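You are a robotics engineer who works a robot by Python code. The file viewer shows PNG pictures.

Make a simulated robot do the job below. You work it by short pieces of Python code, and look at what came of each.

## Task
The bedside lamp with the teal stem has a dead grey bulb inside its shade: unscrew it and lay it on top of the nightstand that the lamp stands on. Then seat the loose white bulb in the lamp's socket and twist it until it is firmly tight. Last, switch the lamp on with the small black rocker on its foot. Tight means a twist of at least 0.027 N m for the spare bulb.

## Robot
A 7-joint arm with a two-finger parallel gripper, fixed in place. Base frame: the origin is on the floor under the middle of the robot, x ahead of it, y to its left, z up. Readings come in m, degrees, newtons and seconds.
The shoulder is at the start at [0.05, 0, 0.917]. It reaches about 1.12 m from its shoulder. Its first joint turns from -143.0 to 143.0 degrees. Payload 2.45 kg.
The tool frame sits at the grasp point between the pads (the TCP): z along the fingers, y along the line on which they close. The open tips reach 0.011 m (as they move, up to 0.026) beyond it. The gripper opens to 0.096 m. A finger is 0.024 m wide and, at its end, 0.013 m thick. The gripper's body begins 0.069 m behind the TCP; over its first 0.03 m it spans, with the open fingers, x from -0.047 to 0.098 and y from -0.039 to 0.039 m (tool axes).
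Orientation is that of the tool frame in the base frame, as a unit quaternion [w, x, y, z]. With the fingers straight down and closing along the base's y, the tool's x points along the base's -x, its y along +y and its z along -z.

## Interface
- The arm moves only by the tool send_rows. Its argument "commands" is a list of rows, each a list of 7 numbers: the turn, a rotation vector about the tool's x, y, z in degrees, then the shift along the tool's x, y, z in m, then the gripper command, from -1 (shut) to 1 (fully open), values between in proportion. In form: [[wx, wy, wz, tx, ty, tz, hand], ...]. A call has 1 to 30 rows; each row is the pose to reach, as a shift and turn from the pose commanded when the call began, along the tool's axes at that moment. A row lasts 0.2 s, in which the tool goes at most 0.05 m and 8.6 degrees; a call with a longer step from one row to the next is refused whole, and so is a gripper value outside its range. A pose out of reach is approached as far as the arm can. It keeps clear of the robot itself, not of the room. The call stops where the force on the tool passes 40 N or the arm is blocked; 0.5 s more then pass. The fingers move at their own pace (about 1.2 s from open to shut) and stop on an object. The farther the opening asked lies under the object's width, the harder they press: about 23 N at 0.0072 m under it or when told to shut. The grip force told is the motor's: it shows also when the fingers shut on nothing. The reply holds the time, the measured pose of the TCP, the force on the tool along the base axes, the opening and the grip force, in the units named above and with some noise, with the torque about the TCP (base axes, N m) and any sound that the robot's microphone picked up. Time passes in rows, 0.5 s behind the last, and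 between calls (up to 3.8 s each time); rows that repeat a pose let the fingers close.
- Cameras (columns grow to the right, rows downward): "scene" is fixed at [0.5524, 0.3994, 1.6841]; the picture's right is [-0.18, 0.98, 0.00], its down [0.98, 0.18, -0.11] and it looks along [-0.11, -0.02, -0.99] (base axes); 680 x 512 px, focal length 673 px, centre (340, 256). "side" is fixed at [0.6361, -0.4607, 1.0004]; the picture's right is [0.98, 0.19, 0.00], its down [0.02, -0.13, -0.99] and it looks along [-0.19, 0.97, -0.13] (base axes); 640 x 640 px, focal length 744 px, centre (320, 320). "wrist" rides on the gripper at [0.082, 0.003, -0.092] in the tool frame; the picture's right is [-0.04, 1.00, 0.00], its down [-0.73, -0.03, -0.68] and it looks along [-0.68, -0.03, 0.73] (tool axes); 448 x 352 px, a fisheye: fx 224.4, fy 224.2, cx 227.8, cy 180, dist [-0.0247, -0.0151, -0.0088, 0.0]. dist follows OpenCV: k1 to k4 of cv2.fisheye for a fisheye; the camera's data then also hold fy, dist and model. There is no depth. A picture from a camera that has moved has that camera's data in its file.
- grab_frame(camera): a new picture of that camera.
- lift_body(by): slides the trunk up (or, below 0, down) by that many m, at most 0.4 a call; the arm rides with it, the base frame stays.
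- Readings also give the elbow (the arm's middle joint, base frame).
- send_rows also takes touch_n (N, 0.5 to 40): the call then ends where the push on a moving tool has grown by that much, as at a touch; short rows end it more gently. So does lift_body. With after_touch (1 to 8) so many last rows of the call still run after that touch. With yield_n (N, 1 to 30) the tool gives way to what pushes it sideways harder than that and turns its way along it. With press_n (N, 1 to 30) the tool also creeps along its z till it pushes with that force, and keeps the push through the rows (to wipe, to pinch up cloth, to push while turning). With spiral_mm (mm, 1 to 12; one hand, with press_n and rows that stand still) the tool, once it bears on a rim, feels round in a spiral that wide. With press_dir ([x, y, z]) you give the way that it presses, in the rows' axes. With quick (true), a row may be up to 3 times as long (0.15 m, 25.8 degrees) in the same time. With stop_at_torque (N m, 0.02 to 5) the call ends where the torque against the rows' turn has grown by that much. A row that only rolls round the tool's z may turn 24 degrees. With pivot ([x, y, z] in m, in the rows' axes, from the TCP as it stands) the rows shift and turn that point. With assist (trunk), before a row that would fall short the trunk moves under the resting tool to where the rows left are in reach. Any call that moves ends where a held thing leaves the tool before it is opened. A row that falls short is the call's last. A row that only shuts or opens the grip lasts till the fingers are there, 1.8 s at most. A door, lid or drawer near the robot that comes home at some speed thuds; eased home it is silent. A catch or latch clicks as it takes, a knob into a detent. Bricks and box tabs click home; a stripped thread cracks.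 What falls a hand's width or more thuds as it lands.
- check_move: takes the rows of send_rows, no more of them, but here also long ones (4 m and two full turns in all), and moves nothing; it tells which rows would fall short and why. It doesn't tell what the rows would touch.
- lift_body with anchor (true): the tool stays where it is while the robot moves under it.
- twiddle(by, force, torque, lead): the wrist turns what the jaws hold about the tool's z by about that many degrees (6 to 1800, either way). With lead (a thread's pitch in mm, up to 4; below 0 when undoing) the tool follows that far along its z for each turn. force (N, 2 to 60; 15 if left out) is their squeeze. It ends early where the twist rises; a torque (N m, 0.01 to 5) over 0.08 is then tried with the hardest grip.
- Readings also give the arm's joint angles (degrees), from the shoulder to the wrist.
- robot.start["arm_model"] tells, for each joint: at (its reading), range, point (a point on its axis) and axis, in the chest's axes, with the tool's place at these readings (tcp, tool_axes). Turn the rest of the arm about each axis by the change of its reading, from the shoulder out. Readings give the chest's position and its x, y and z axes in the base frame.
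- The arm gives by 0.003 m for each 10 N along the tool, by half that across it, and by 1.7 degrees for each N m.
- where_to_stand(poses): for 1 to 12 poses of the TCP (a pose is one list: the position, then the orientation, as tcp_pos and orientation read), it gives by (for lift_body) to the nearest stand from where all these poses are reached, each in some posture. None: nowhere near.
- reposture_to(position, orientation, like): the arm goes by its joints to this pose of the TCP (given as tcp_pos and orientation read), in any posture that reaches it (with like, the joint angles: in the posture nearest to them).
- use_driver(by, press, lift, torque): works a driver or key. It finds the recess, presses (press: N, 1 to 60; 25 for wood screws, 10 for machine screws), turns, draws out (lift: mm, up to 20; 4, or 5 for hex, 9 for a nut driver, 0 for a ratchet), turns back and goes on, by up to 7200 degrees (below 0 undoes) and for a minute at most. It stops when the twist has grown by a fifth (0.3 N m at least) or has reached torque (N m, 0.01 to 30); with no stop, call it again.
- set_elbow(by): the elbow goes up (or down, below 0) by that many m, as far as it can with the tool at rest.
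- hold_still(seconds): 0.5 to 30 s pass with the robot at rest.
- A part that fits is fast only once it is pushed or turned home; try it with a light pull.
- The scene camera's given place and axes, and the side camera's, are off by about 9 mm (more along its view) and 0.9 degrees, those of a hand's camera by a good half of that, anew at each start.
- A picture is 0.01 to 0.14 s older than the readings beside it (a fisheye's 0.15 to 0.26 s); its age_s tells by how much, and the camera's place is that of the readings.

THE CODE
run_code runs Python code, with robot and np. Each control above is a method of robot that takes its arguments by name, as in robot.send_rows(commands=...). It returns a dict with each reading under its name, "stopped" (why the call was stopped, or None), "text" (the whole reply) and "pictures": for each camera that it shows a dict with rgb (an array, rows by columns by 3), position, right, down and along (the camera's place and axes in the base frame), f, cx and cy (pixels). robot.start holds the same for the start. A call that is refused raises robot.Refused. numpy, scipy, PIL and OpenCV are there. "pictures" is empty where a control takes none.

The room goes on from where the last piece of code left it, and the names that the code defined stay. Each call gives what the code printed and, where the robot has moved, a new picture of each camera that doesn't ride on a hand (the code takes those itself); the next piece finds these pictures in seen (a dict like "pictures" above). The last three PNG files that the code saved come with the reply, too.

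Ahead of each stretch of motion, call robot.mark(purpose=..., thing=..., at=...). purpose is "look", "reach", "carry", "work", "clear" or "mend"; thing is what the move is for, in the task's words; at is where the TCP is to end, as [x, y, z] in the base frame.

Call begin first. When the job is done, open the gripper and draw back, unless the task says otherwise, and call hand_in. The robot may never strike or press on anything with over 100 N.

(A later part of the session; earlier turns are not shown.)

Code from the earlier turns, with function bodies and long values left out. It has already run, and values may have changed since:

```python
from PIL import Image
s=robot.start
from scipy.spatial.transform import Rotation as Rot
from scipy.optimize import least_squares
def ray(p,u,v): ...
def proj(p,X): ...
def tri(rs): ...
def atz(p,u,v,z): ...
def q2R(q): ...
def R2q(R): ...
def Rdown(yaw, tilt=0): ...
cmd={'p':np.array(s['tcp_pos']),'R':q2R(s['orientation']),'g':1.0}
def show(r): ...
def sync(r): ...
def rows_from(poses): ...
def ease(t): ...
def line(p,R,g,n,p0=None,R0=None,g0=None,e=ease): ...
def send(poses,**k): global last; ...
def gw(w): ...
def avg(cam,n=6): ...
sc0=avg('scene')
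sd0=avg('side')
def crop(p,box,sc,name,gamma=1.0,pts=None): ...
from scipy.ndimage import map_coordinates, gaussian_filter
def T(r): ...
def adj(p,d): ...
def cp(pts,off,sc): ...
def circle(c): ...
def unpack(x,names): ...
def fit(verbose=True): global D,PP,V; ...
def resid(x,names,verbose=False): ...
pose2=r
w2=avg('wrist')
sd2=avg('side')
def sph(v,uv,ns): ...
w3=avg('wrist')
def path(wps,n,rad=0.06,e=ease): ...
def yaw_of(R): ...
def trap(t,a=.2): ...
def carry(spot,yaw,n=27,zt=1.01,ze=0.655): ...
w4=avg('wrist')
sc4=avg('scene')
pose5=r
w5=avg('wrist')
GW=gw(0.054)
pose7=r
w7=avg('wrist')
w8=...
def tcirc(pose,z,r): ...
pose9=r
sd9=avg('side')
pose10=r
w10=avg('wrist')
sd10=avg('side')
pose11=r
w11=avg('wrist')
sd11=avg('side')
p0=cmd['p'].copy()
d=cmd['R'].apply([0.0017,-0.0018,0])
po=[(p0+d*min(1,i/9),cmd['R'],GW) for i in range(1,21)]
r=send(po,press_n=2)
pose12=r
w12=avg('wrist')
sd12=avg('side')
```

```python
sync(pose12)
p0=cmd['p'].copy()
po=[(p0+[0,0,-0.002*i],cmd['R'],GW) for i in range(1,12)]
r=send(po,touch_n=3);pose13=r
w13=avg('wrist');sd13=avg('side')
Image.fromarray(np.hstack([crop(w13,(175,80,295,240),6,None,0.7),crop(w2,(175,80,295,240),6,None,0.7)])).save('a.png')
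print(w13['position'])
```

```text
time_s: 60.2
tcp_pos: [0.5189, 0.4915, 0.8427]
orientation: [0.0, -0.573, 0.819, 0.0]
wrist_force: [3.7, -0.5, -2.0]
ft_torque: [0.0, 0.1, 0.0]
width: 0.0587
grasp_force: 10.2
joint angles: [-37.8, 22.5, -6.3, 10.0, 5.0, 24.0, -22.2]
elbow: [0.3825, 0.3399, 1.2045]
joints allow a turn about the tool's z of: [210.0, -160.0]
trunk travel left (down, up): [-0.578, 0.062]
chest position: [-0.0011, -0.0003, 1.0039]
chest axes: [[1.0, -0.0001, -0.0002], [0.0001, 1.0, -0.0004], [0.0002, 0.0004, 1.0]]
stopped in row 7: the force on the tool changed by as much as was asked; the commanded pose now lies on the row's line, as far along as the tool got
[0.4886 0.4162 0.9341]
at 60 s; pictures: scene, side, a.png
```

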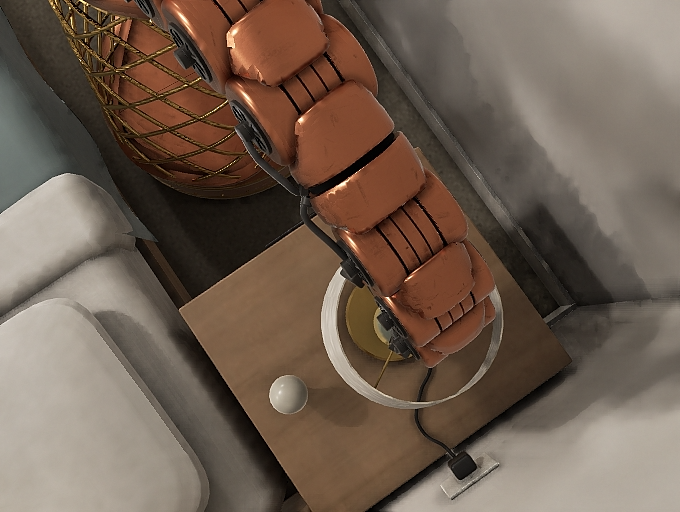

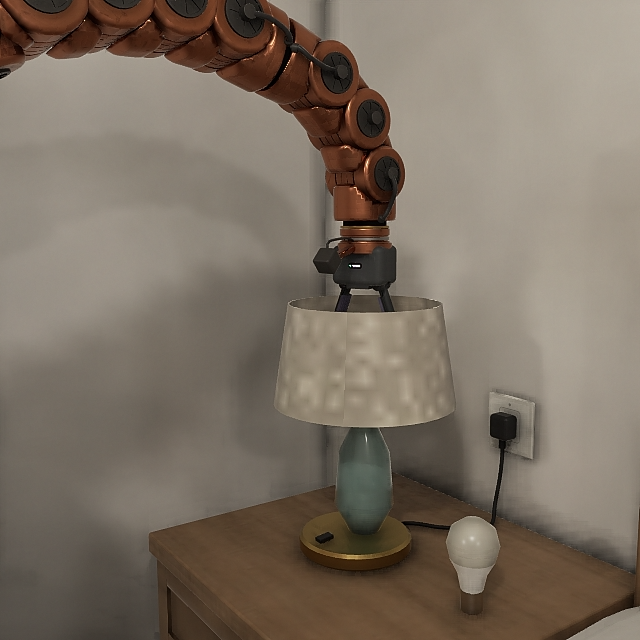

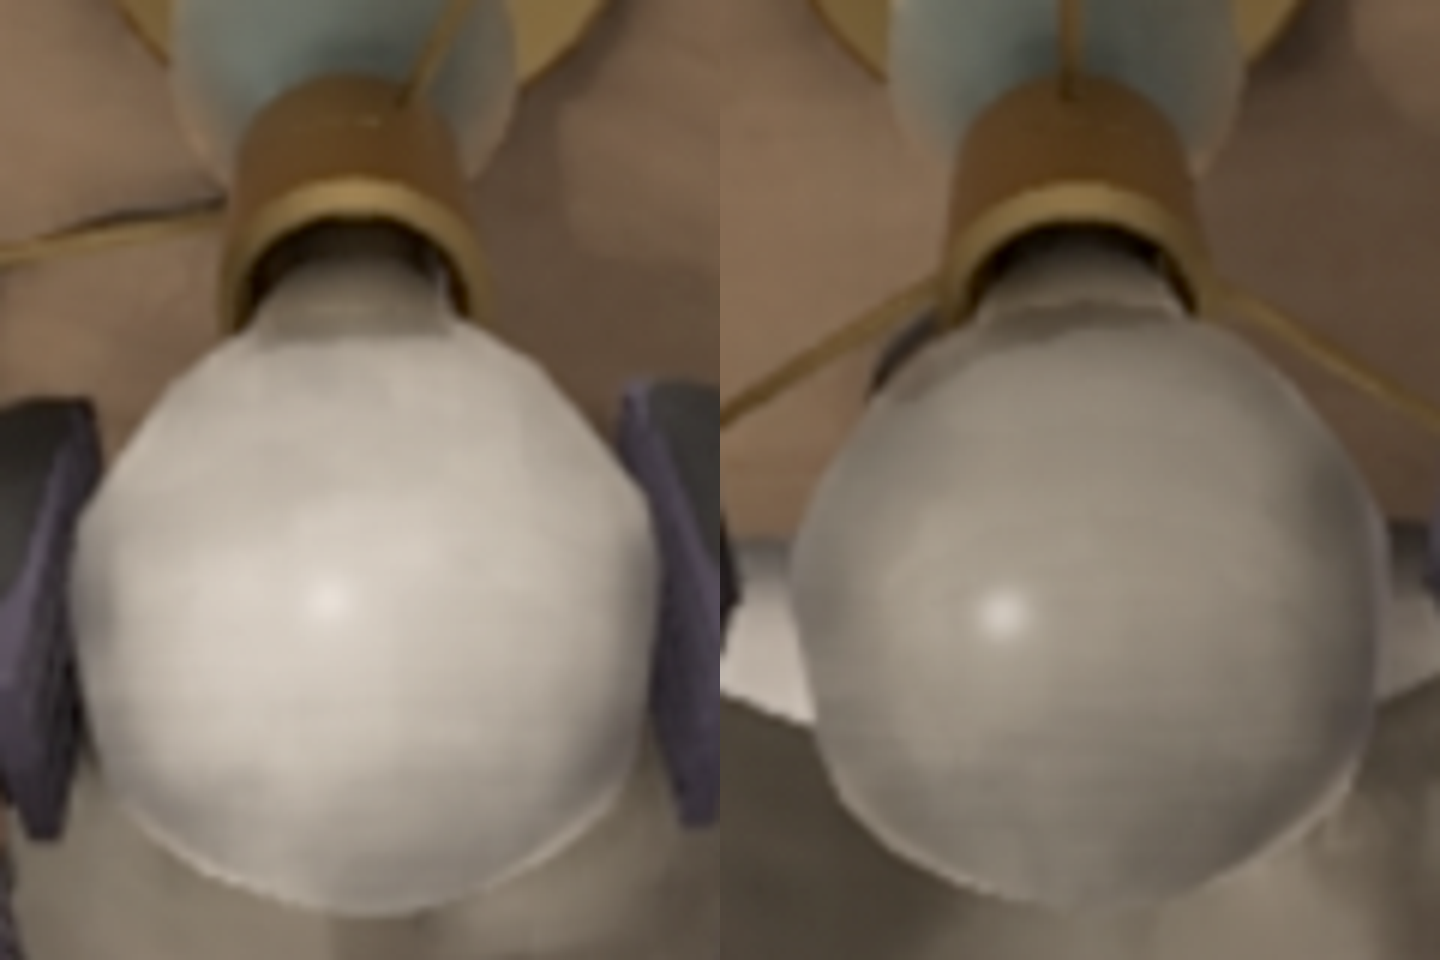

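```python
robot.mark(purpose='work',thing='white bulb: twist it tight in the socket',at=[0.5198,0.4913,0.835])
r=robot.twiddle(by=1080,force=12,lead=3.6,torque=0.06);show(r);last=r;pose14=r
w14=avg('wrist');sd14=avg('side');crop(w14,(0,0,448,352),3,'a.png',0.8)
Image.fromarray(np.hstack([crop(w14,(175,80,295,240),6,None,0.7),crop(w2,(175,80,295,240),6,None,0.7)])).save('b.png')
```

```text
time_s: 77.7
tcp_pos: [0.5196, 0.4924, 0.8375]
orientation: [0.001, 0.493, 0.87, -0.003]
wrist_force: [0.4, 0.6, -0.7]
mean force: [-0.16, 0.1, 0.32]
ft_torque: [0.02, 0.03, 0.0]
width: 0.0718
grasp_force: 0.0
joint angles: [-42.9, 22.6, -2.5, 10.1, 2.0, 23.9, 106.1]
elbow: [0.3813, 0.3399, 1.1992]
trunk travel left (down, up): [-0.578, 0.062]
chest position: [-0.0013, -0.0004, 1.0039]
chest axes: [[1.0, 0.0, 0.0], [0.0, 1.0, -0.0003], [0.0, 0.0003, 1.0]]
fingers rolled: 334.0
strokes: 4
stopped: the twist at the wrist rose to the torque asked for
at 78 s; pictures: scene, side, a.png, b.png
```

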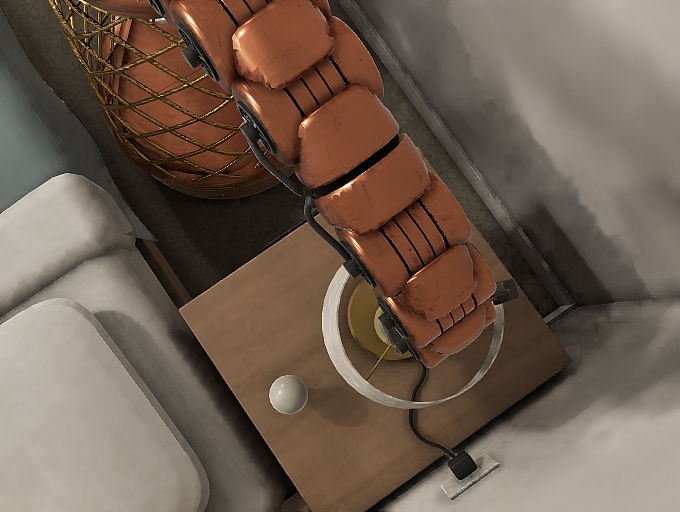

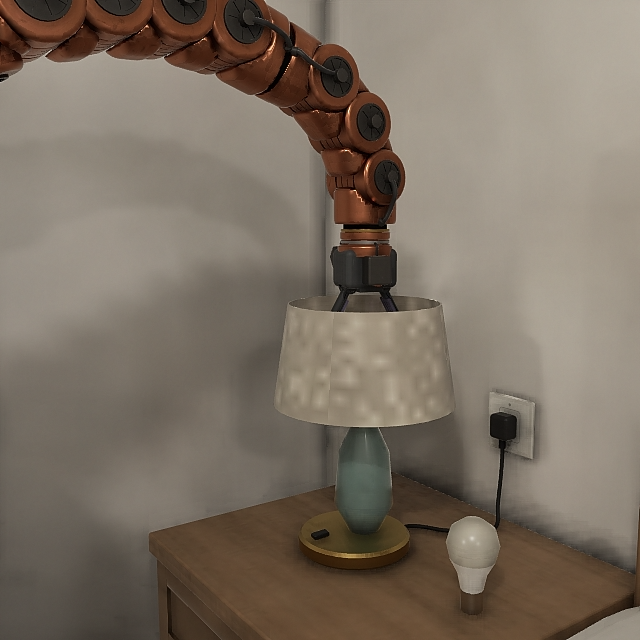

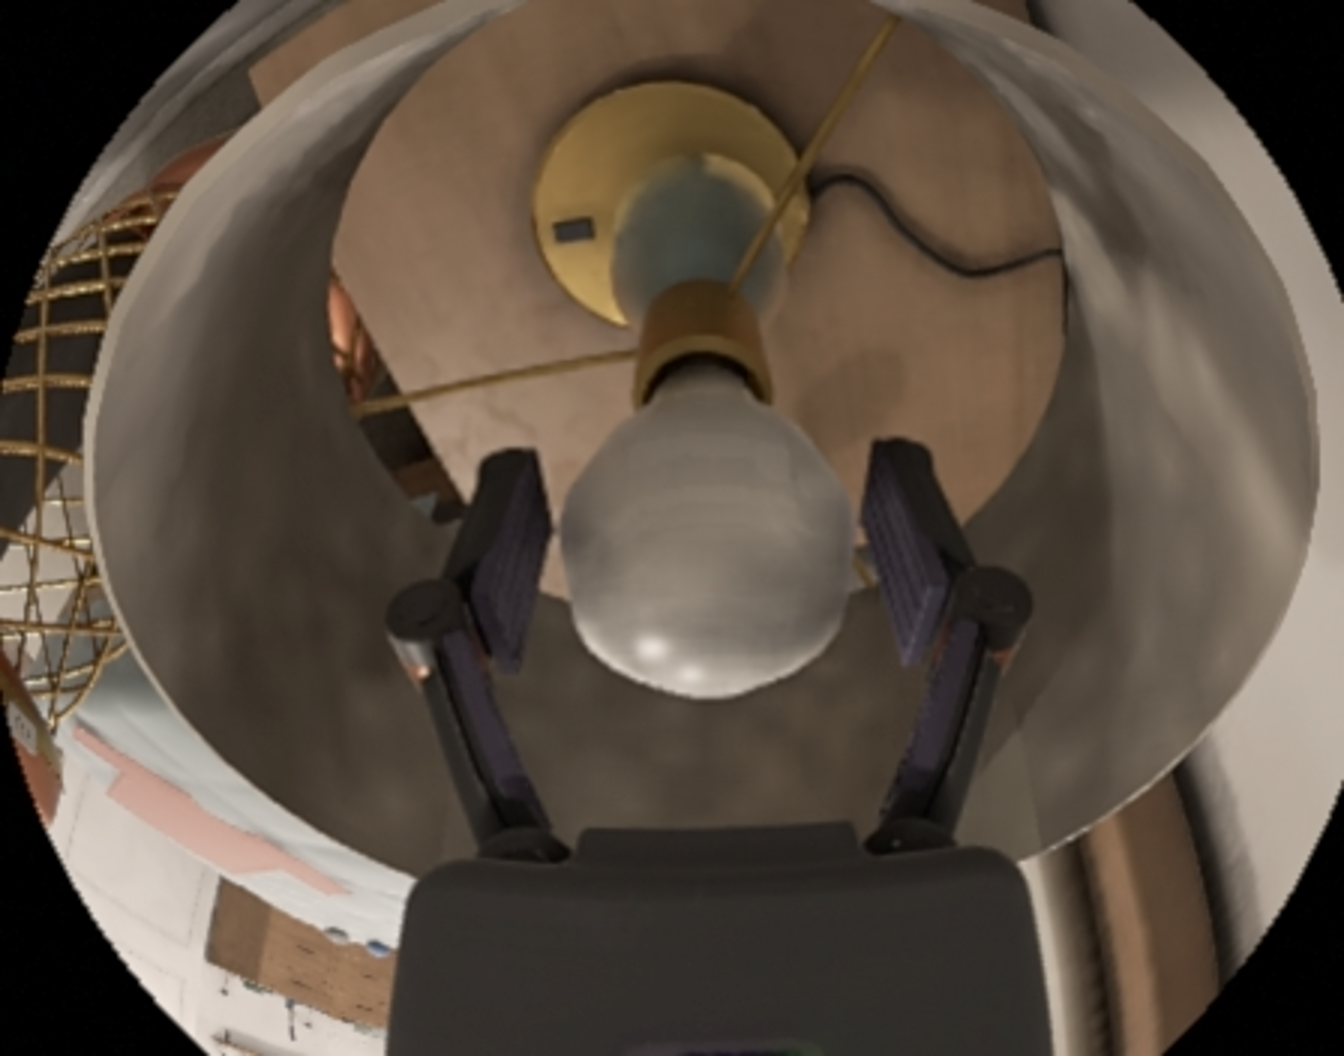

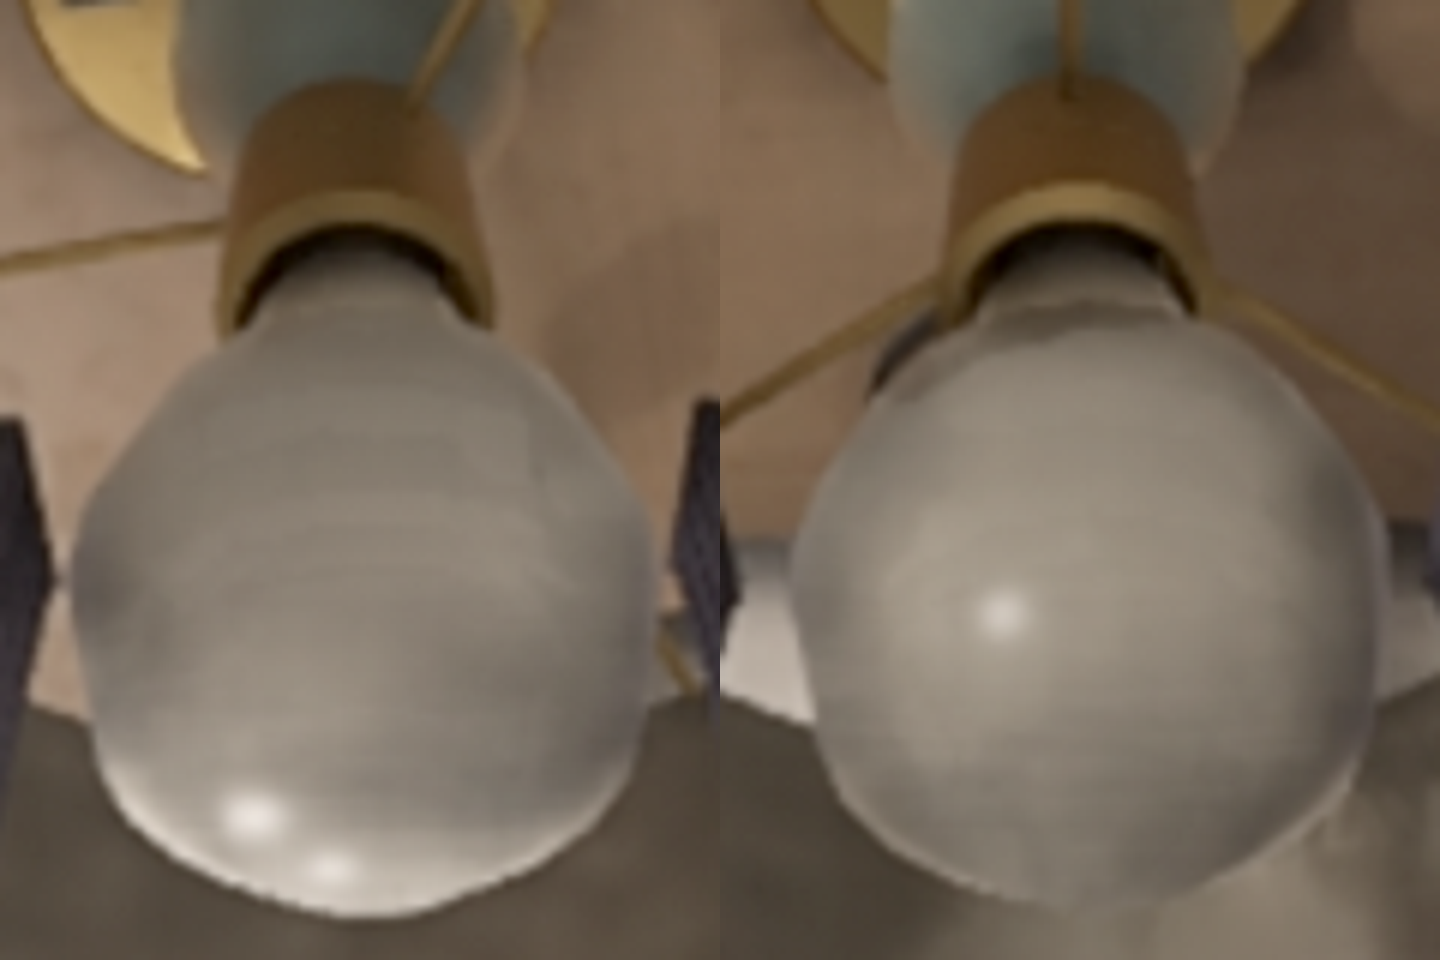

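```python
def edgepts(p,cen,angs,r0,r1):
    g=p['rgb'].astype(float);out=[]
    for a in np.radians(angs):
        rr=np.arange(r0,r1,.1);u=cen[0]+rr*np.cos(a);v=cen[1]+rr*np.sin(a)
        pr=np.stack([map_coordinates(g[...,k],[v-.5,u-.5],order=3) for k in range(3)],1)
        gr=np.linalg.norm(np.gradient(gaussian_filter(pr,(4,0)),axis=0),axis=1);i=np.argmax(gr[5:-5])+5
        out.append(rr[i])
    return np.array(out)
angs=[-150,-135,-120,-60,-45,-30,0,20,45,60,75,90,105,120,135,160,180]
for n,w in [('w2',w2),('w3',w3),('w5',w5),('w12',w12),('w13',w13),('w14',w14)]:
    print(n,edgepts(w,(236,182),angs,45,55).round(1))
# tool height from side pictures: the wrist's rings
for n,sd in [('2',sd2),('9',sd9),('12',sd12),('13',sd13),('14',sd14)]:
    pr=sd['rgb'][195:245,352:378].astype(float).mean((1,2));g=np.diff(pr);i=np.argmin(g);w=np.clip(-g[i-1:i+2],0,None)
    print(n,195+i+1+(w*[-1,0,1]).sum()/w.sum())
v14=adj(w14,D['wrist'])
for u,v in [(352,410),(893,20)]:
    X=atz(v14,u/3,v/3,.758);print(np.degrees(np.arctan2(X[1]-.4915,X[0]-.5198)))
for u,v in [(662,230),(703,750),(1170,461)]:
    X=atz(V['sc0'],200+u/4,200+v/4,.758);print(np.degrees(np.arctan2(X[1]-.4913,X[0]-.5198)))
Image.fromarray(np.vstack([crop(sd13,(295,505,420,575),10,None,0.7),crop(sd14,(295,505,420,575),10,None,0.7)])).save('a.png')
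Image.fromarray(np.hstack([crop(w5,(395,145,435,190),16,None,0.6),crop(sd14,(305,520,335,550),24,None,0.5)])).save('b.png')
```

```text
w2 [49.2 50.2 51.7 52.3 50.9 51.  48.3 51.2 49.7 49.2 50.  50.3 49.7 50.3
 51.1 52.2 49.2]
w3 [50.8 48.1 50.6 50.2 48.4 49.8 48.8 50.3 51.9 50.7 50.7 50.8 50.  51.
 52.  49.9 49.4]
w5 [49.3 50.1 50.9 50.7 49.2 49.7 48.6 50.6 51.8 50.7 50.5 50.9 49.9 50.8
 52.1 49.7 49.3]
w12 [48.5 48.8 50.1 49.9 48.6 48.9 48.4 49.6 51.7 50.8 50.6 50.9 50.1 51.1
 52.1 49.5 49.2]
w13 [48.5 48.9 50.1 49.9 48.7 48.8 48.4 49.2 51.6 50.7 50.3 50.8 50.  51.
 52.1 49.5 49.3]
w14 [48.7 48.9 50.1 48.8 49.3 49.  52.4 49.9 51.7 50.5 49.9 50.7 50.  50.9
 52.1 51.3 53.3]
2 240.0
9 214.0
12 227.0
13 243.0
14 239.0
-145.50467252537038
94.98336116821154
-136.08890119434847
-15.993637682393425
103.79960408064991
at 78 s; pictures: a.png, b.png
```

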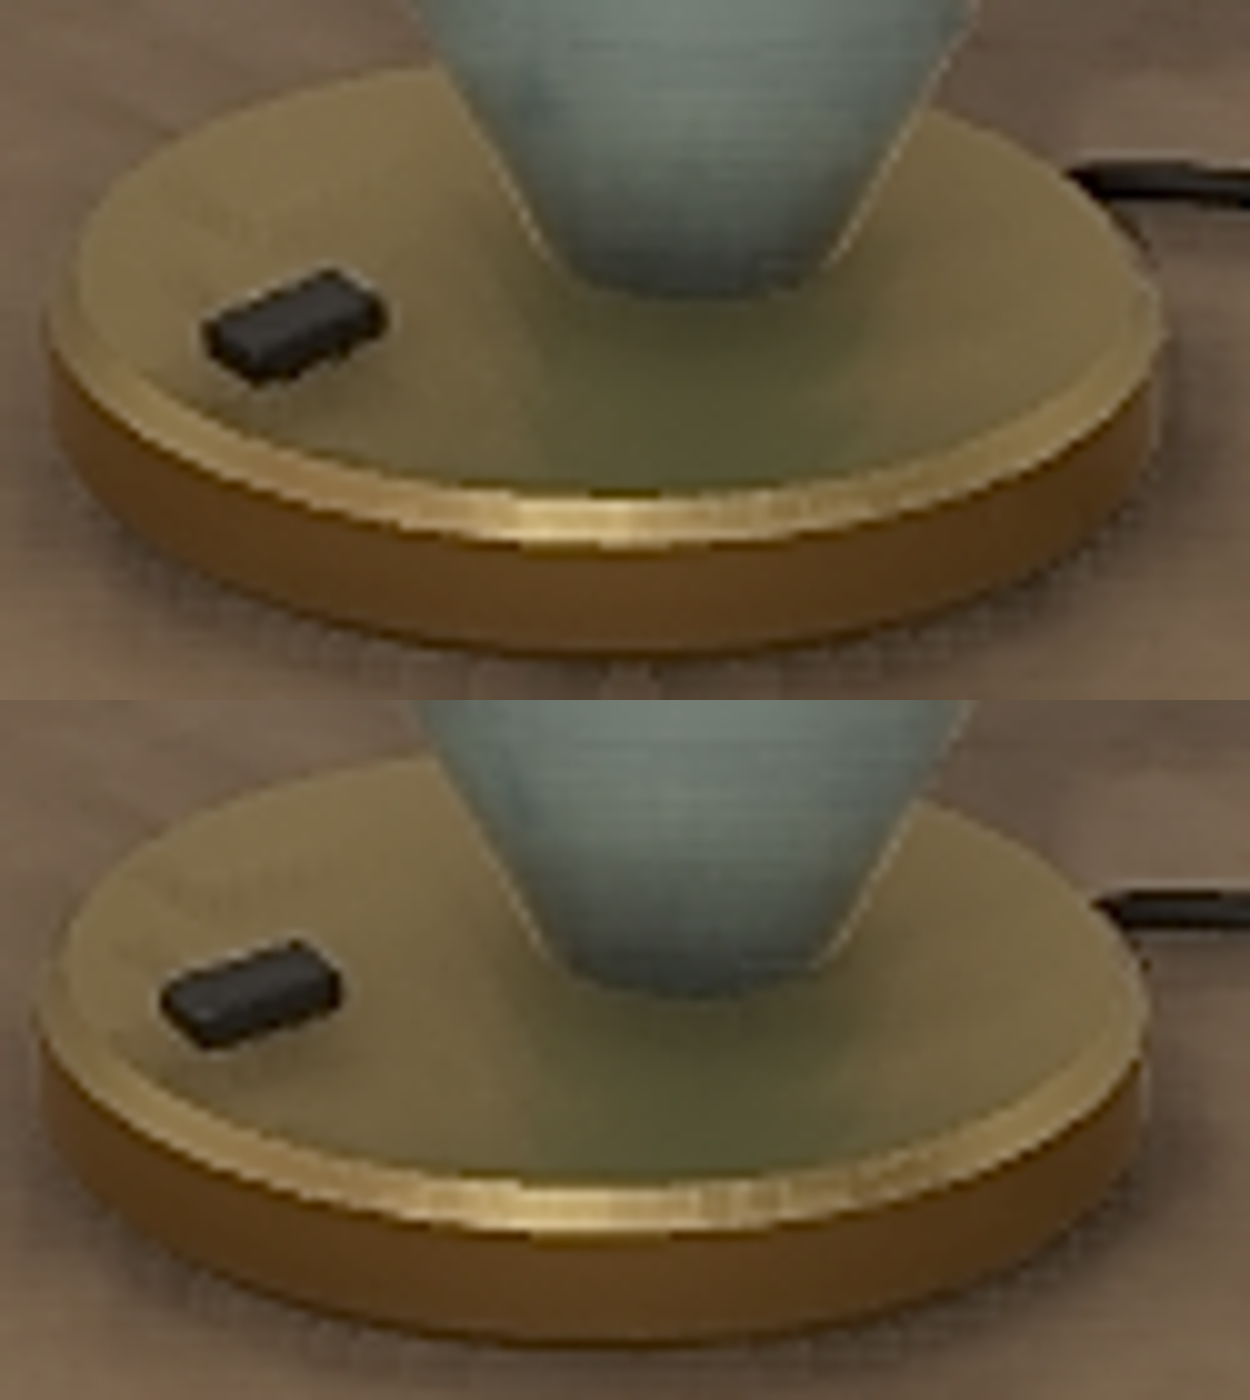

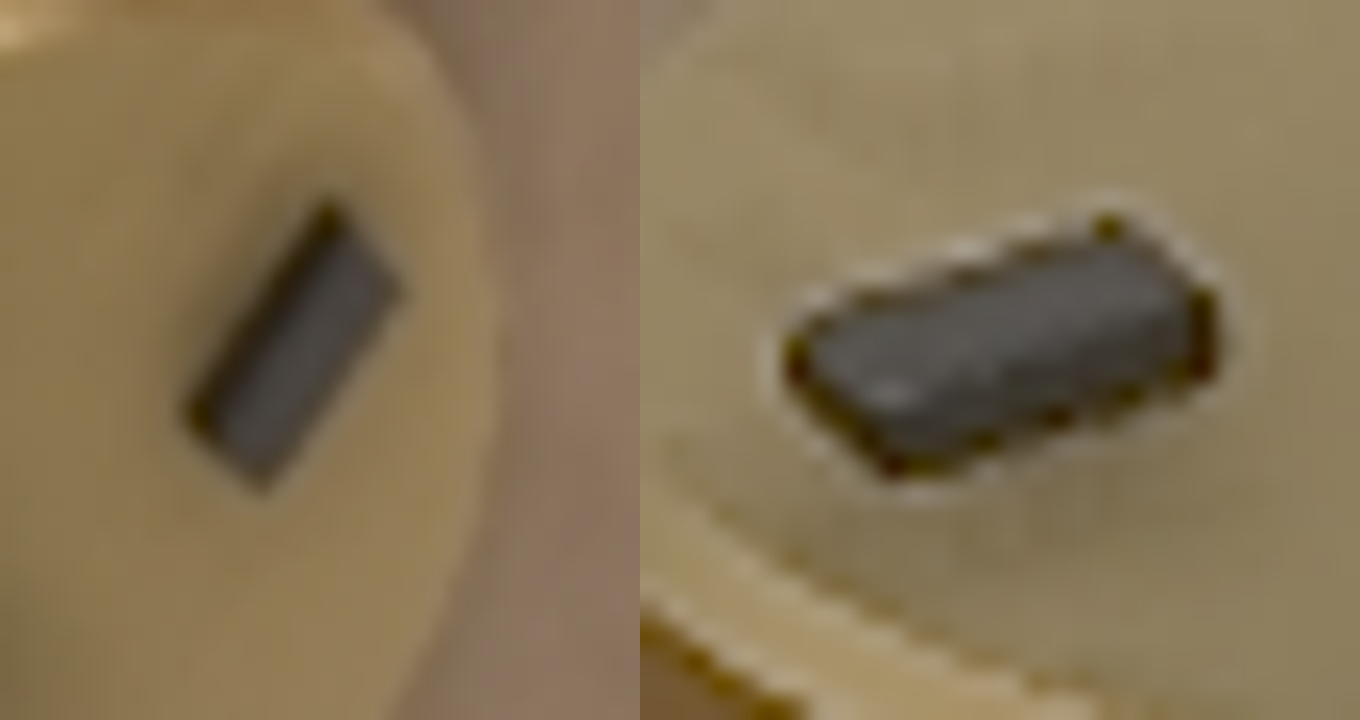

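```python
def reg(a,b,box,init=(0,0)):
    A=gaussian_filter(a['rgb'].astype(float).mean(2),.8);B=gaussian_filter(b['rgb'].astype(float).mean(2),.8)
    vv,uu=np.mgrid[box[1]:box[3],box[0]:box[2]];t=A[vv,uu].ravel()
    f=lambda x:map_coordinates(B,[vv.ravel()+x[1],uu.ravel()+x[0]],order=3)*x[2]-t
    return least_squares(f,[init[0],init[1],1],loss='soft_l1',f_scale=5).x
print('2->14',reg(sd2,sd14,(330,205,375,236)));print('2->13',reg(sd2,sd13,(330,205,375,236),(0,-5)))
# bulb position in the camera, from its silhouette
prof=[(0.0,0.030),(0.008,0.0295),(0.0245,0.018),(0.030,0.0),(0.027,-0.013),(0.0225,-0.022)]
def sil(w,pose,off):
    v=adj(w2,D['wrist']);p,R=T(pose2)
    P=np.vstack([circle([0,0,-z,r])[::3] for r,z in prof])+off
    uv=proj(v,p+R.apply(P));from scipy.spatial import ConvexHull
    eq=ConvexHull(uv-[236,182]).equations
    d=np.stack([np.cos(np.radians(aa)),np.sin(np.radians(aa))],1);k=d@eq[:,:2].T
    return np.where(k>1e-6,-eq[:,2]/np.maximum(k,1e-6),1e9).min(1)
aa=np.r_[-175:-115:5,-60:180:5]
for n,w in [('w2',w2),('w3',w3),('w5',w5),('w7',w7),('w13',w13),('w14',w14)]:
    e=edgepts(w,(236,182),aa,46,54)
    o=least_squares(lambda x:sil(w,None,x)-e,np.zeros(3),x_scale=.001,loss='cauchy',f_scale=.4);print(n,o.x*1000,np.median(abs(o.fun)))
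Image.fromarray(np.hstack([crop(sc4,(362,277,387,302),24,None,0.6),crop(w8,(234,23,259,48),24,None,0.6)])).save('a.png')
Image.fromarray(np.hstack([crop(sd0,(312,525,337,550),24,None,0.5),crop(w4,(395,145,420,170),24,None,0.5)])).save('b.png')
```

```text
2->14 [-1.3045 -1.2745  1.0103]
2->13 [-1.6162 -4.6046  1.008 ]
w2 [ 3.5709 -0.5045 -2.7948] 0.34160999715644635
w3 [ 2.2684 -1.1028 -2.344 ] 0.3665383751958444
w5 [ 2.5694 -1.1292 -2.3826] 0.2745839619945656
w7 [ 1.7535 -1.0557 -1.9832] 0.2779432432976563
w13 [ 1.7065 -1.0575 -1.856 ] 0.2824779075268786
w14 [ 2.2177 -1.0904 -2.1354] 0.33251714588885406
at 78 s; pictures: a.png, b.png
```

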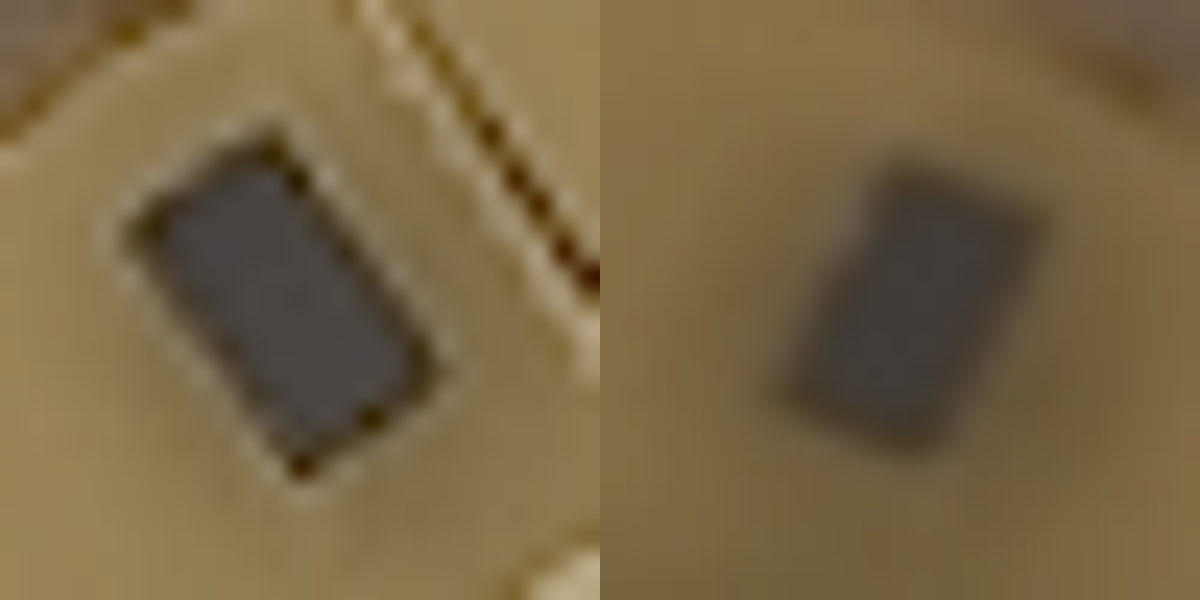

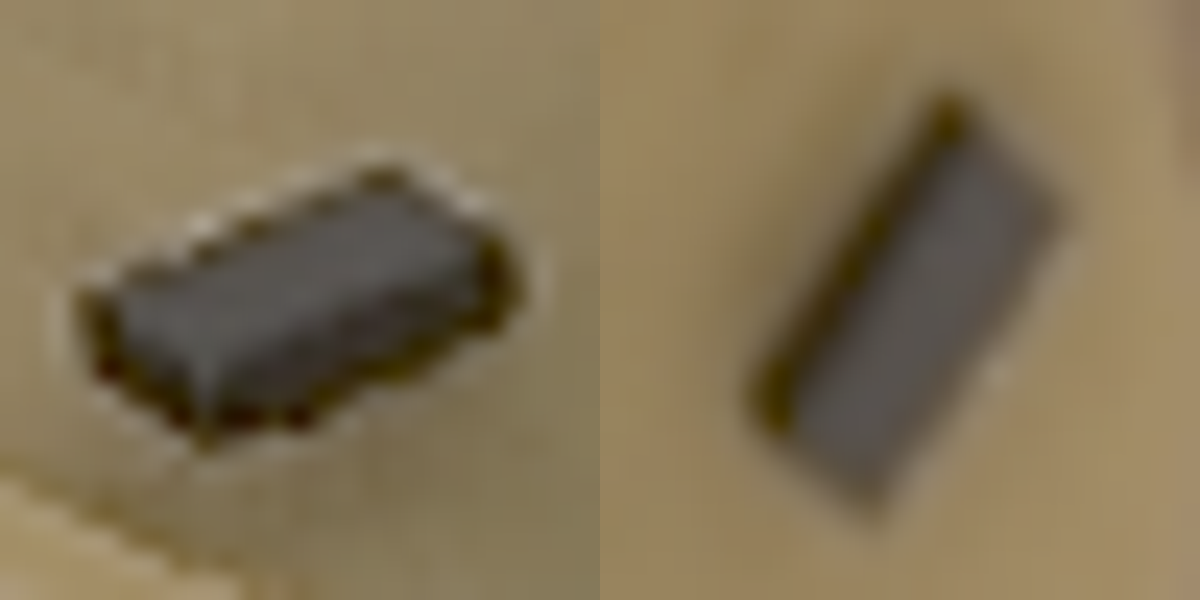

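```python
am=s['arm_model'];CH=np.array(last['chest position'])
def fk(q):
    R=Rot.identity();t=np.zeros(3);pts_=[]
    for i in range(7):
        P=np.array(am['point'][i]);a=np.array(am['axis'][i]);pts_.append(R.apply(P)+t)
        Ri=Rot.from_rotvec(a*np.radians(q[i]-am['at'][i]));t=t+R.apply(P-Ri.apply(P));R=R*Ri
    return np.array(pts_)+CH,R.apply(am['tcp'])+t+CH,R*Rot.from_matrix(np.array(am['tool_axes']).T)
for ps_ in (pose2,pose5,pose7,pose14):
    a,b,c=fk(ps_['joint angles']);print(b,ps_['tcp_pos'],a[3],ps_['elbow'])
def ik(p,R,q0):
    rg=np.array(am['range'])
    def f(q):
        a,b,c=fk(q);return np.r_[(b-p)*100,(c*R.inv()).as_rotvec()*30,(q-q0)*.003]
    return least_squares(f,np.clip(q0,rg[:,0]+.01,rg[:,1]-.01),bounds=(rg[:,0],rg[:,1])).x
LA=np.array([0.5198,0.4913]);YR=35;TL=50
u=np.array([np.cos(np.radians(YR)),np.sin(np.radians(YR)),0]);RR=Rdown(YR,TL)
K=np.array([0.4665,0.4543,0.587])+u*0.0065
tipoff=np.array([0.011,0,0.025])
hov=K+[0,0,0.014]-RR.apply(tipoff);print(hov)
sync(pose14);cmd['g']=gw(0.072);y0=yaw_of(cmd['R']);cmd['R']=Rdown(y0)
out=np.array([np.cos(np.radians(38)),np.sin(np.radians(38)),0])
n=30
ps=path([cmd['p'],[*cmd['p'][:2],0.955],np.r_[LA,0.955]-out*0.2,np.r_[LA,0.69]-out*0.19,hov],n,[0.055,0.07,0.07])
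def rk(i):
    return Rdown(y0+(YR-y0)*trap((i-4)/15),TL*trap((i-13)/12))
po=[(p,rk(i+1),gw(0.078) if i<8 else max(-1,gw(0.078)-(i-7)*0.2)) for i,p in enumerate(ps)]
shade=np.vstack([circle([*LA,z,0.1195+(0.0994-0.1195)*(z-.756)/.133])[::3] for z in np.linspace(.756,.889,15)])
def boxd(P,lo,hi): return np.linalg.norm(np.maximum(np.maximum(np.array(lo)-P,P-np.array(hi)),0),axis=1).min()
def segd(P,a,b):
    t=np.clip((P-a)@(b-a)/((b-a)@(b-a)),0,1);return np.linalg.norm(P-a-t[:,None]*(b-a),axis=1).min()
def clear(po,q):
    for p,R,g in po:
        q=ik(p,R,q);J,b,c=fk(q);S=R.inv().apply(shade-p);w=(g+1)*.024+.02
        print(p,q.round(0),'fing %.3f body %.3f cam %.3f wrist %.3f arm %.3f'%(boxd(S,[-.016,-w,-.07],[.016,w,.026]),boxd(S,[-.047,-.039,-.125],[.035,.039,-.069]),boxd(S,[0,-.02,-.14],[.115,.02,-.09]),segd(S,np.array([0,0,-.16]),np.array([0,0,-.21]))-.045,min(segd(shade,J[3],J[4]),segd(shade,J[4],J[5]))-.065))
clear(po,np.array(pose14['joint angles']))
print(robot.check_move(commands=rows_from(po))['text'])
```

```text
[0.4606 0.413  0.7683] [0.5214, 0.4928, 0.8355] [0.3278 0.255  1.1259] [0.386, 0.3317, 1.192]
[0.5022 0.2557 0.5803] [0.6595, 0.3429, 0.6371] [0.3452 0.1726 0.971 ] [0.4908, 0.2527, 1.0207]
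[0.4364 0.1941 0.642 ] [0.5648, 0.2548, 0.6377] [0.3907 0.1714 1.101 ] [0.4703, 0.2083, 1.0943]
[0.4532 0.4216 0.7735] [0.5196, 0.4924, 0.8375] [0.3171 0.276  1.1401] [0.3813, 0.3399, 1.1992]
[0.4619 0.4511 0.6255]
[0.5196 0.4924 0.8393] [-46.  25.  -0.   1.   0.  32. 105.] fing 0.038 body 0.043 cam 0.040 wrist 0.103 arm 0.108
[0.5196 0.4924 0.8447] [-46.  25.  -0.   1.   0.  33. 105.] fing 0.038 body 0.046 cam 0.046 wrist 0.107 arm 0.113
[0.5196 0.4924 0.8536] [-46.  25.  -0.   1.   0.  33. 105.] fing 0.038 body 0.051 cam 0.055 wrist 0.114 arm 0.122
[0.5196 0.4924 0.866 ] [-46.  24.  -0.   1.   0.  33. 105.] fing 0.038 body 0.060 cam 0.067 wrist 0.124 arm 0.133
[0.5196 0.4924 0.8816] [-46.  24.  -0.   1.   0.  34. 104.] fing 0.038 body 0.073 cam 0.083 wrist 0.137 arm 0.148
[0.5196 0.4924 0.9004] [-46.  23.  -0.   1.   0.  34. 100.] fing 0.038 body 0.089 cam 0.101 wrist 0.153 arm 0.165
[0.5174 0.4907 0.9219] [-46.  23.  -0.   1.   0.  35.  94.] fing 0.037 body 0.109 cam 0.123 wrist 0.171 arm 0.185
[0.5077 0.483  0.9425] [-46.  22.  -0.   1.   0.  36.  86.] fing 0.036 body 0.126 cam 0.144 wrist 0.185 arm 0.204
[0.4889 0.4682 0.9536] [-46.  22.  -0.   1.   0.  37.  78.] fing 0.039 body 0.134 cam 0.155 wrist 0.188 arm 0.215
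[0.4662 0.4503 0.955 ] [-46.  17.  -1.   9.   1.  31.  71.] fing 0.040 body 0.135 cam 0.156 wrist 0.183 arm 0.214
[0.4421 0.4313 0.955 ] [-46.  15.  -1.  13.   2.  28.  64.] fing 0.040 body 0.135 cam 0.156 wrist 0.181 arm 0.213
[0.4169 0.4113 0.955 ] [-47.  14.  -1.  16.   2.  25.  56.] fing 0.040 body 0.135 cam 0.157 wrist 0.183 arm 0.214
[0.3912 0.3911 0.9496] [-48.  12.  -0.  19.   1.  22.  49.] fing 0.046 body 0.130 cam 0.159 wrist 0.185 arm 0.215
[0.3711 0.3752 0.9283] [-49.  12.  -0.  21.  -1.  19.  42.] fing 0.062 body 0.113 cam 0.153 wrist 0.174 arm 0.203
[0.3643 0.3698 0.8953] [-51.  13.  -0.  22.  -2.  16.  37.] fing 0.069 body 0.091 cam 0.137 wrist 0.154 arm 0.180
[0.365  0.3704 0.8609] [-51.  14.  -1.  23.  -5.  12.  34.] fing 0.065 body 0.073 cam 0.123 wrist 0.133 arm 0.158
[0.366  0.3711 0.8269] [-52.  16.  -3.  24.  -6.   8.  32.] fing 0.059 body 0.068 cam 0.119 wrist 0.119 arm 0.141
[0.367  0.3719 0.7936] [-50.  17.  -7.  24.  -6.   4.  33.] fing 0.052 body 0.070 cam 0.121 wrist 0.113 arm 0.131
[0.368  0.3727 0.7614] [-46.  19. -14.  24.  -0.   1.  38.] fing 0.049 body 0.072 cam 0.123 wrist 0.117 arm 0.129
[0.3711 0.3752 0.731 ] [-36.  20. -28.  22.  13.   1.  45.] fing 0.056 body 0.071 cam 0.121 wrist 0.120 arm 0.132
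[0.379  0.3818 0.7041] [-33.  22. -20.  22.  39.  -4.  -1.] fing 0.062 body 0.064 cam 0.113 wrist 0.117 arm 0.132
[0.391  0.3918 0.6824] [-32.  24. -17.  21.  40.  -6.  -9.] fing 0.065 body 0.053 cam 0.102 wrist 0.108 arm 0.127
[0.4052 0.4036 0.6665] [-32.  26. -15.  19.  40.  -8. -14.] fing 0.065 body 0.042 cam 0.093 wrist 0.096 arm 0.118
[0.4194 0.4156 0.6553] [-32.  28. -13.  17.  39.  -8. -18.] fing 0.064 body 0.034 cam 0.085 wrist 0.082 arm 0.105
[0.4321 0.4262 0.6464] [-33.  29. -11.  16.  39.  -8. -23.] fing 0.062 body 0.030 cam 0.078 wrist 0.067 arm 0.089
[0.4427 0.435  0.639 ] [-34.  29.  -9.  15.  40.  -7. -27.] fing 0.063 body 0.027 cam 0.074 wrist 0.055 arm 0.074
[0.451  0.442  0.6331] [-36.  30.  -7.  14.  40.  -6. -30.] fing 0.066 body 0.025 cam 0.072 wrist 0.045 arm 0.063
[0.4571 0.447  0.6289] [-38.  30.  -5.  13.  42.  -5. -32.] fing 0.070 body 0.023 cam 0.070 wrist 0.038 arm 0.055
[0.4607 0.4501 0.6264] [-39.  31.  -4.  12.  42.  -5. -34.] fing 0.072 body 0.022 cam 0.069 wrist 0.035 arm 0.050
[0.4619 0.4511 0.6255] [-40.  31.  -3.  12.  43.  -4. -35.] fing 0.073 body 0.021 cam 0.068 wrist 0.034 arm 0.048
every row is in reach
at 78 s; pictures: scene, side
```

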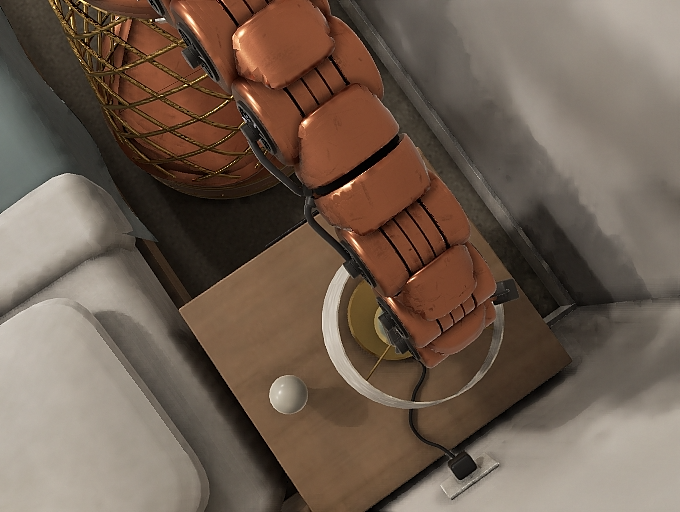

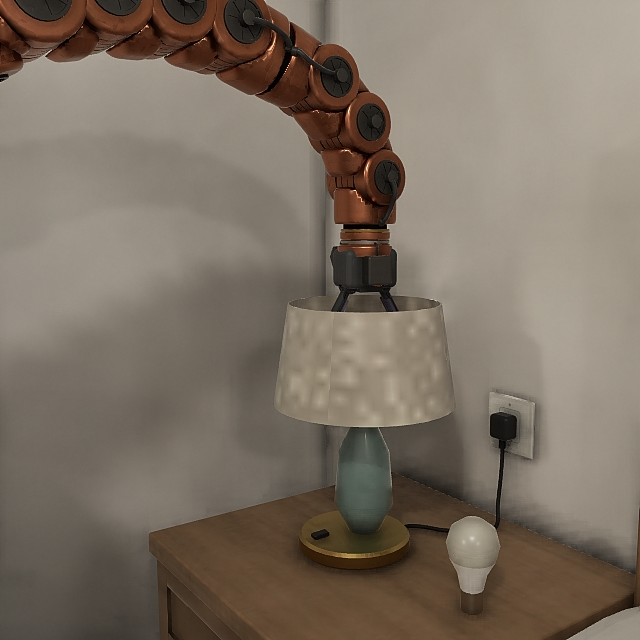

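```python
Ls=0.0697
chain=[(0,'z',-1,0.0849)]+[(1,'y',1,Ls)]*3+[(2,'x',1,Ls)]*2+[(3,'y',1,Ls)]*4+[(4,'z',1,0.062)]+[(5,'y',1,Ls)]*2+[(5,'y',1,0.06),(6,'z',1,0.1516)]
def fk(q):
    R=Rot.identity();t=np.array([0.05,0,-0.0849])+CH;J=[]
    for j,ax,sg,l in chain:
        J.append(t);R=R*Rot.from_euler(ax,sg*q[j],degrees=True);t=t+R.apply([0,0,l])
    return np.array(J),t,R
for ps_ in (pose2,pose5,pose14):
    a,b,c=fk(ps_['joint angles']);print(b,ps_['tcp_pos'],np.degrees((c*q2R(ps_['orientation']).inv()).magnitude()))
def clear(po,q):
    for p,R,g in po:
        q=ik(p,R,q);J,b,c=fk(q);S=R.inv().apply(shade-p);w=(g+1)*.024+.02
        print(p,q.round(0),'fing %.3f body %.3f cam %.3f wrist %.3f arm %.3f camz %.3f'%(boxd(S,[-.016,-w,-.07],[.016,w,.026]),boxd(S,[-.047,-.039,-.125],[.035,.039,-.069]),boxd(S,[0,-.02,-.14],[.115,.02,-.09]),segd(S,np.array([0,0,-.16]),np.array([0,0,-.21]))-.045,min(segd(shade,J[i],J[i+1]) for i in range(6,13))-.06,(p+R.apply([.125,0,-.10]))[2]))
YT=47;RR=Rdown(YT,TL);out=np.array([np.cos(np.radians(YT)),np.sin(np.radians(YT)),0])
hov=K+[0,0,0.014]-RR.apply(tipoff)-out*0.004;print(hov)
ps=path([cmd['p'],[*cmd['p'][:2],0.955],np.r_[LA,0.955]-out*0.2,np.r_[hov[:2],0.68]-out*0.115,hov],n,[0.055,0.07,0.07])
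def rk(i):
    return Rdown(y0+(YT-y0)*trap((i-4)/16),TL*trap((i-13)/11))
po=[(p,rk(i+1),gw(0.078) if i<8 else max(-1,gw(0.078)-(i-7)*0.2)) for i,p in enumerate(ps)]
clear(po,np.array(pose14['joint angles']))
print(robot.check_move(commands=rows_from(po))['text'])
```

```text
[0.5205 0.4918 0.8388] [0.5214, 0.4928, 0.8355] 0.3090844603345469
[0.6582 0.3424 0.6382] [0.6595, 0.3429, 0.6371] 0.03374835161183154
[0.5195 0.4923 0.8398] [0.5196, 0.4924, 0.8375] 0.4149113855547784
[0.4609 0.4463 0.6255]
[0.5196 0.4924 0.8393] [-43.  23.  -3.  10.   2.  24. 106.] fing 0.038 body 0.043 cam 0.040 wrist 0.103 arm 0.129 camz 0.939
[0.5196 0.4924 0.8447] [-43.  22.  -3.  10.   2.  24. 106.] fing 0.038 body 0.046 cam 0.046 wrist 0.107 arm 0.134 camz 0.945
[0.5196 0.4924 0.8536] [-43.  22.  -2.  10.   2.  24. 106.] fing 0.038 body 0.051 cam 0.055 wrist 0.114 arm 0.142 camz 0.954
[0.5196 0.4924 0.866 ] [-43.  22.  -2.  10.   2.  25. 106.] fing 0.038 body 0.060 cam 0.067 wrist 0.124 arm 0.153 camz 0.966
[0.5196 0.4924 0.8817] [-43.  22.  -3.   9.   2.  26. 105.] fing 0.038 body 0.073 cam 0.083 wrist 0.137 arm 0.167 camz 0.982
[0.5196 0.4924 0.9005] [-43.  21.  -3.   9.   2.  27. 101.] fing 0.038 body 0.089 cam 0.102 wrist 0.153 arm 0.184 camz 1.001
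[0.5177 0.4903 0.922 ] [-42.  21.  -3.   9.   3.  27.  94.] fing 0.037 body 0.109 cam 0.123 wrist 0.171 arm 0.203 camz 1.022
[0.5093 0.4812 0.9427] [-42.  19.  -3.  10.   3.  27.  86.] fing 0.037 body 0.126 cam 0.144 wrist 0.185 arm 0.218 camz 1.043
[0.4929 0.4635 0.9537] [-42.  18.  -3.  12.   4.  26.  77.] fing 0.039 body 0.134 cam 0.155 wrist 0.188 arm 0.223 camz 1.054
[0.4733 0.4423 0.955 ] [-43.  16.  -3.  15.   4.  24.  68.] fing 0.040 body 0.135 cam 0.156 wrist 0.183 arm 0.219 camz 1.055
[0.4524 0.4197 0.955 ] [-44.  14.  -2.  18.   3.  22.  60.] fing 0.040 body 0.135 cam 0.156 wrist 0.181 arm 0.218 camz 1.055
[0.4305 0.396  0.955 ] [-45.  12.  -1.  20.   1.  21.  52.] fing 0.040 body 0.135 cam 0.157 wrist 0.183 arm 0.219 camz 1.055
[0.4081 0.3722 0.9495] [-47.  11.   1.  23.  -1.  19.  44.] fing 0.045 body 0.130 cam 0.159 wrist 0.185 arm 0.220 camz 1.050
[0.3901 0.3541 0.928 ] [-48.  10.   1.  25.  -4.  16.  38.] fing 0.060 body 0.113 cam 0.152 wrist 0.174 arm 0.207 camz 1.025
[0.3835 0.3491 0.8949] [-48.  10.   1.  28.  -7.  12.  34.] fing 0.067 body 0.091 cam 0.136 wrist 0.154 arm 0.185 camz 0.983
[0.3831 0.3509 0.8604] [-49.  10.  -0.  30. -10.   7.  31.] fing 0.063 body 0.073 cam 0.123 wrist 0.134 arm 0.164 camz 0.935
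[0.3829 0.353  0.8264] [-48.  11.  -2.  32. -12.   1.  28.] fing 0.057 body 0.069 cam 0.121 wrist 0.122 arm 0.149 camz 0.887
[0.3828 0.3551 0.7931] [-47.  13.  -5.  33. -13.  -5.  27.] fing 0.051 body 0.073 cam 0.124 wrist 0.118 arm 0.140 camz 0.839
[0.3827 0.3571 0.7609] [-47.  14.  -9.  35. -10. -10.  27.] fing 0.047 body 0.075 cam 0.126 wrist 0.122 arm 0.140 camz 0.791
[0.3835 0.3599 0.7303] [-47.  17. -12.  36.  -4. -15.  26.] fing 0.056 body 0.076 cam 0.125 wrist 0.127 arm 0.147 camz 0.745
[0.3883 0.3667 0.7027] [-48.  19. -13.  36.   4. -19.  24.] fing 0.065 body 0.072 cam 0.119 wrist 0.126 arm 0.150 camz 0.701
[0.3974 0.3775 0.68  ] [-47.  21. -13.  35.   9. -22.  22.] fing 0.071 body 0.063 cam 0.111 wrist 0.119 arm 0.146 camz 0.663
[0.4093 0.3909 0.6634] [-46.  23. -14.  34.  12. -24.  20.] fing 0.073 body 0.052 cam 0.102 wrist 0.105 arm 0.133 camz 0.636
[0.422  0.4046 0.6525] [-44.  24. -14.  32.  13. -23.  18.] fing 0.070 body 0.041 cam 0.092 wrist 0.088 arm 0.116 camz 0.621
[0.4336 0.4171 0.6444] [-42.  24. -15.  31.  13. -22.  16.] fing 0.066 body 0.034 cam 0.082 wrist 0.072 arm 0.098 camz 0.613
[0.4433 0.4274 0.6377] [-40.  25. -15.  30.  13. -21.  15.] fing 0.065 body 0.030 cam 0.077 wrist 0.059 arm 0.083 camz 0.606
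[0.4509 0.4356 0.6324] [-39.  25. -15.  29.  13. -21.  14.] fing 0.067 body 0.027 cam 0.074 wrist 0.049 arm 0.071 camz 0.601
[0.4564 0.4415 0.6286] [-38.  26. -16.  29.  13. -20.  12.] fing 0.070 body 0.025 cam 0.072 wrist 0.042 arm 0.063 camz 0.597
[0.4597 0.4451 0.6263] [-37.  26. -16.  28.  13. -20.  12.] fing 0.072 body 0.024 cam 0.071 wrist 0.038 arm 0.058 camz 0.595
[0.4609 0.4463 0.6255] [-37.  26. -16.  28.  13. -20.  12.] fing 0.073 body 0.023 cam 0.070 wrist 0.037 arm 0.056 camz 0.594
every row is in reach
at 78 s; pictures: scene, side
```

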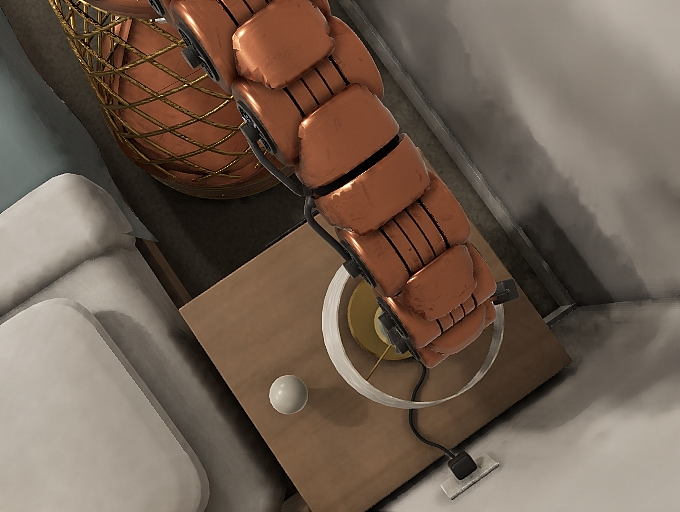

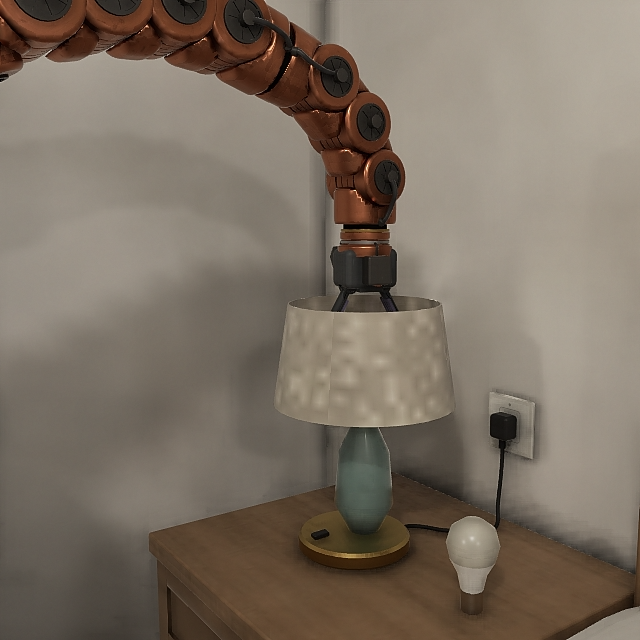

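```python
robot.mark(purpose='reach',thing='small black rocker on the lamp foot',at=[float(x) for x in hov])
r=send(po);pose15=r
w15=avg('wrist');sd15=avg('side');sc15=avg('scene')
crop(w15,(0,0,448,352),3,'a.png',0.7,proj(adj(w15,D['wrist']),[K]))
crop(sd15,(270,470,400,580),9,'b.png',0.6,proj(V['sd1'],[K,T(r)[0]+T(r)[1].apply(tipoff)]))
Image.fromarray(np.hstack([crop(sc0,(380,285,450,355),10,None),crop(sc15,(380,285,450,355),10,None)])).save('c.png')
```

```text
Traceback (most recent call last):
  File "code29", line 3, in <module>
    r=send(po);pose15=r
  File "code3", line 26, in send
    r=robot.send_rows(commands=rows_from(poses),**k)
Refused: row 15 steps farther than a row can; nothing moved
at 78 s; pictures: scene, side
```

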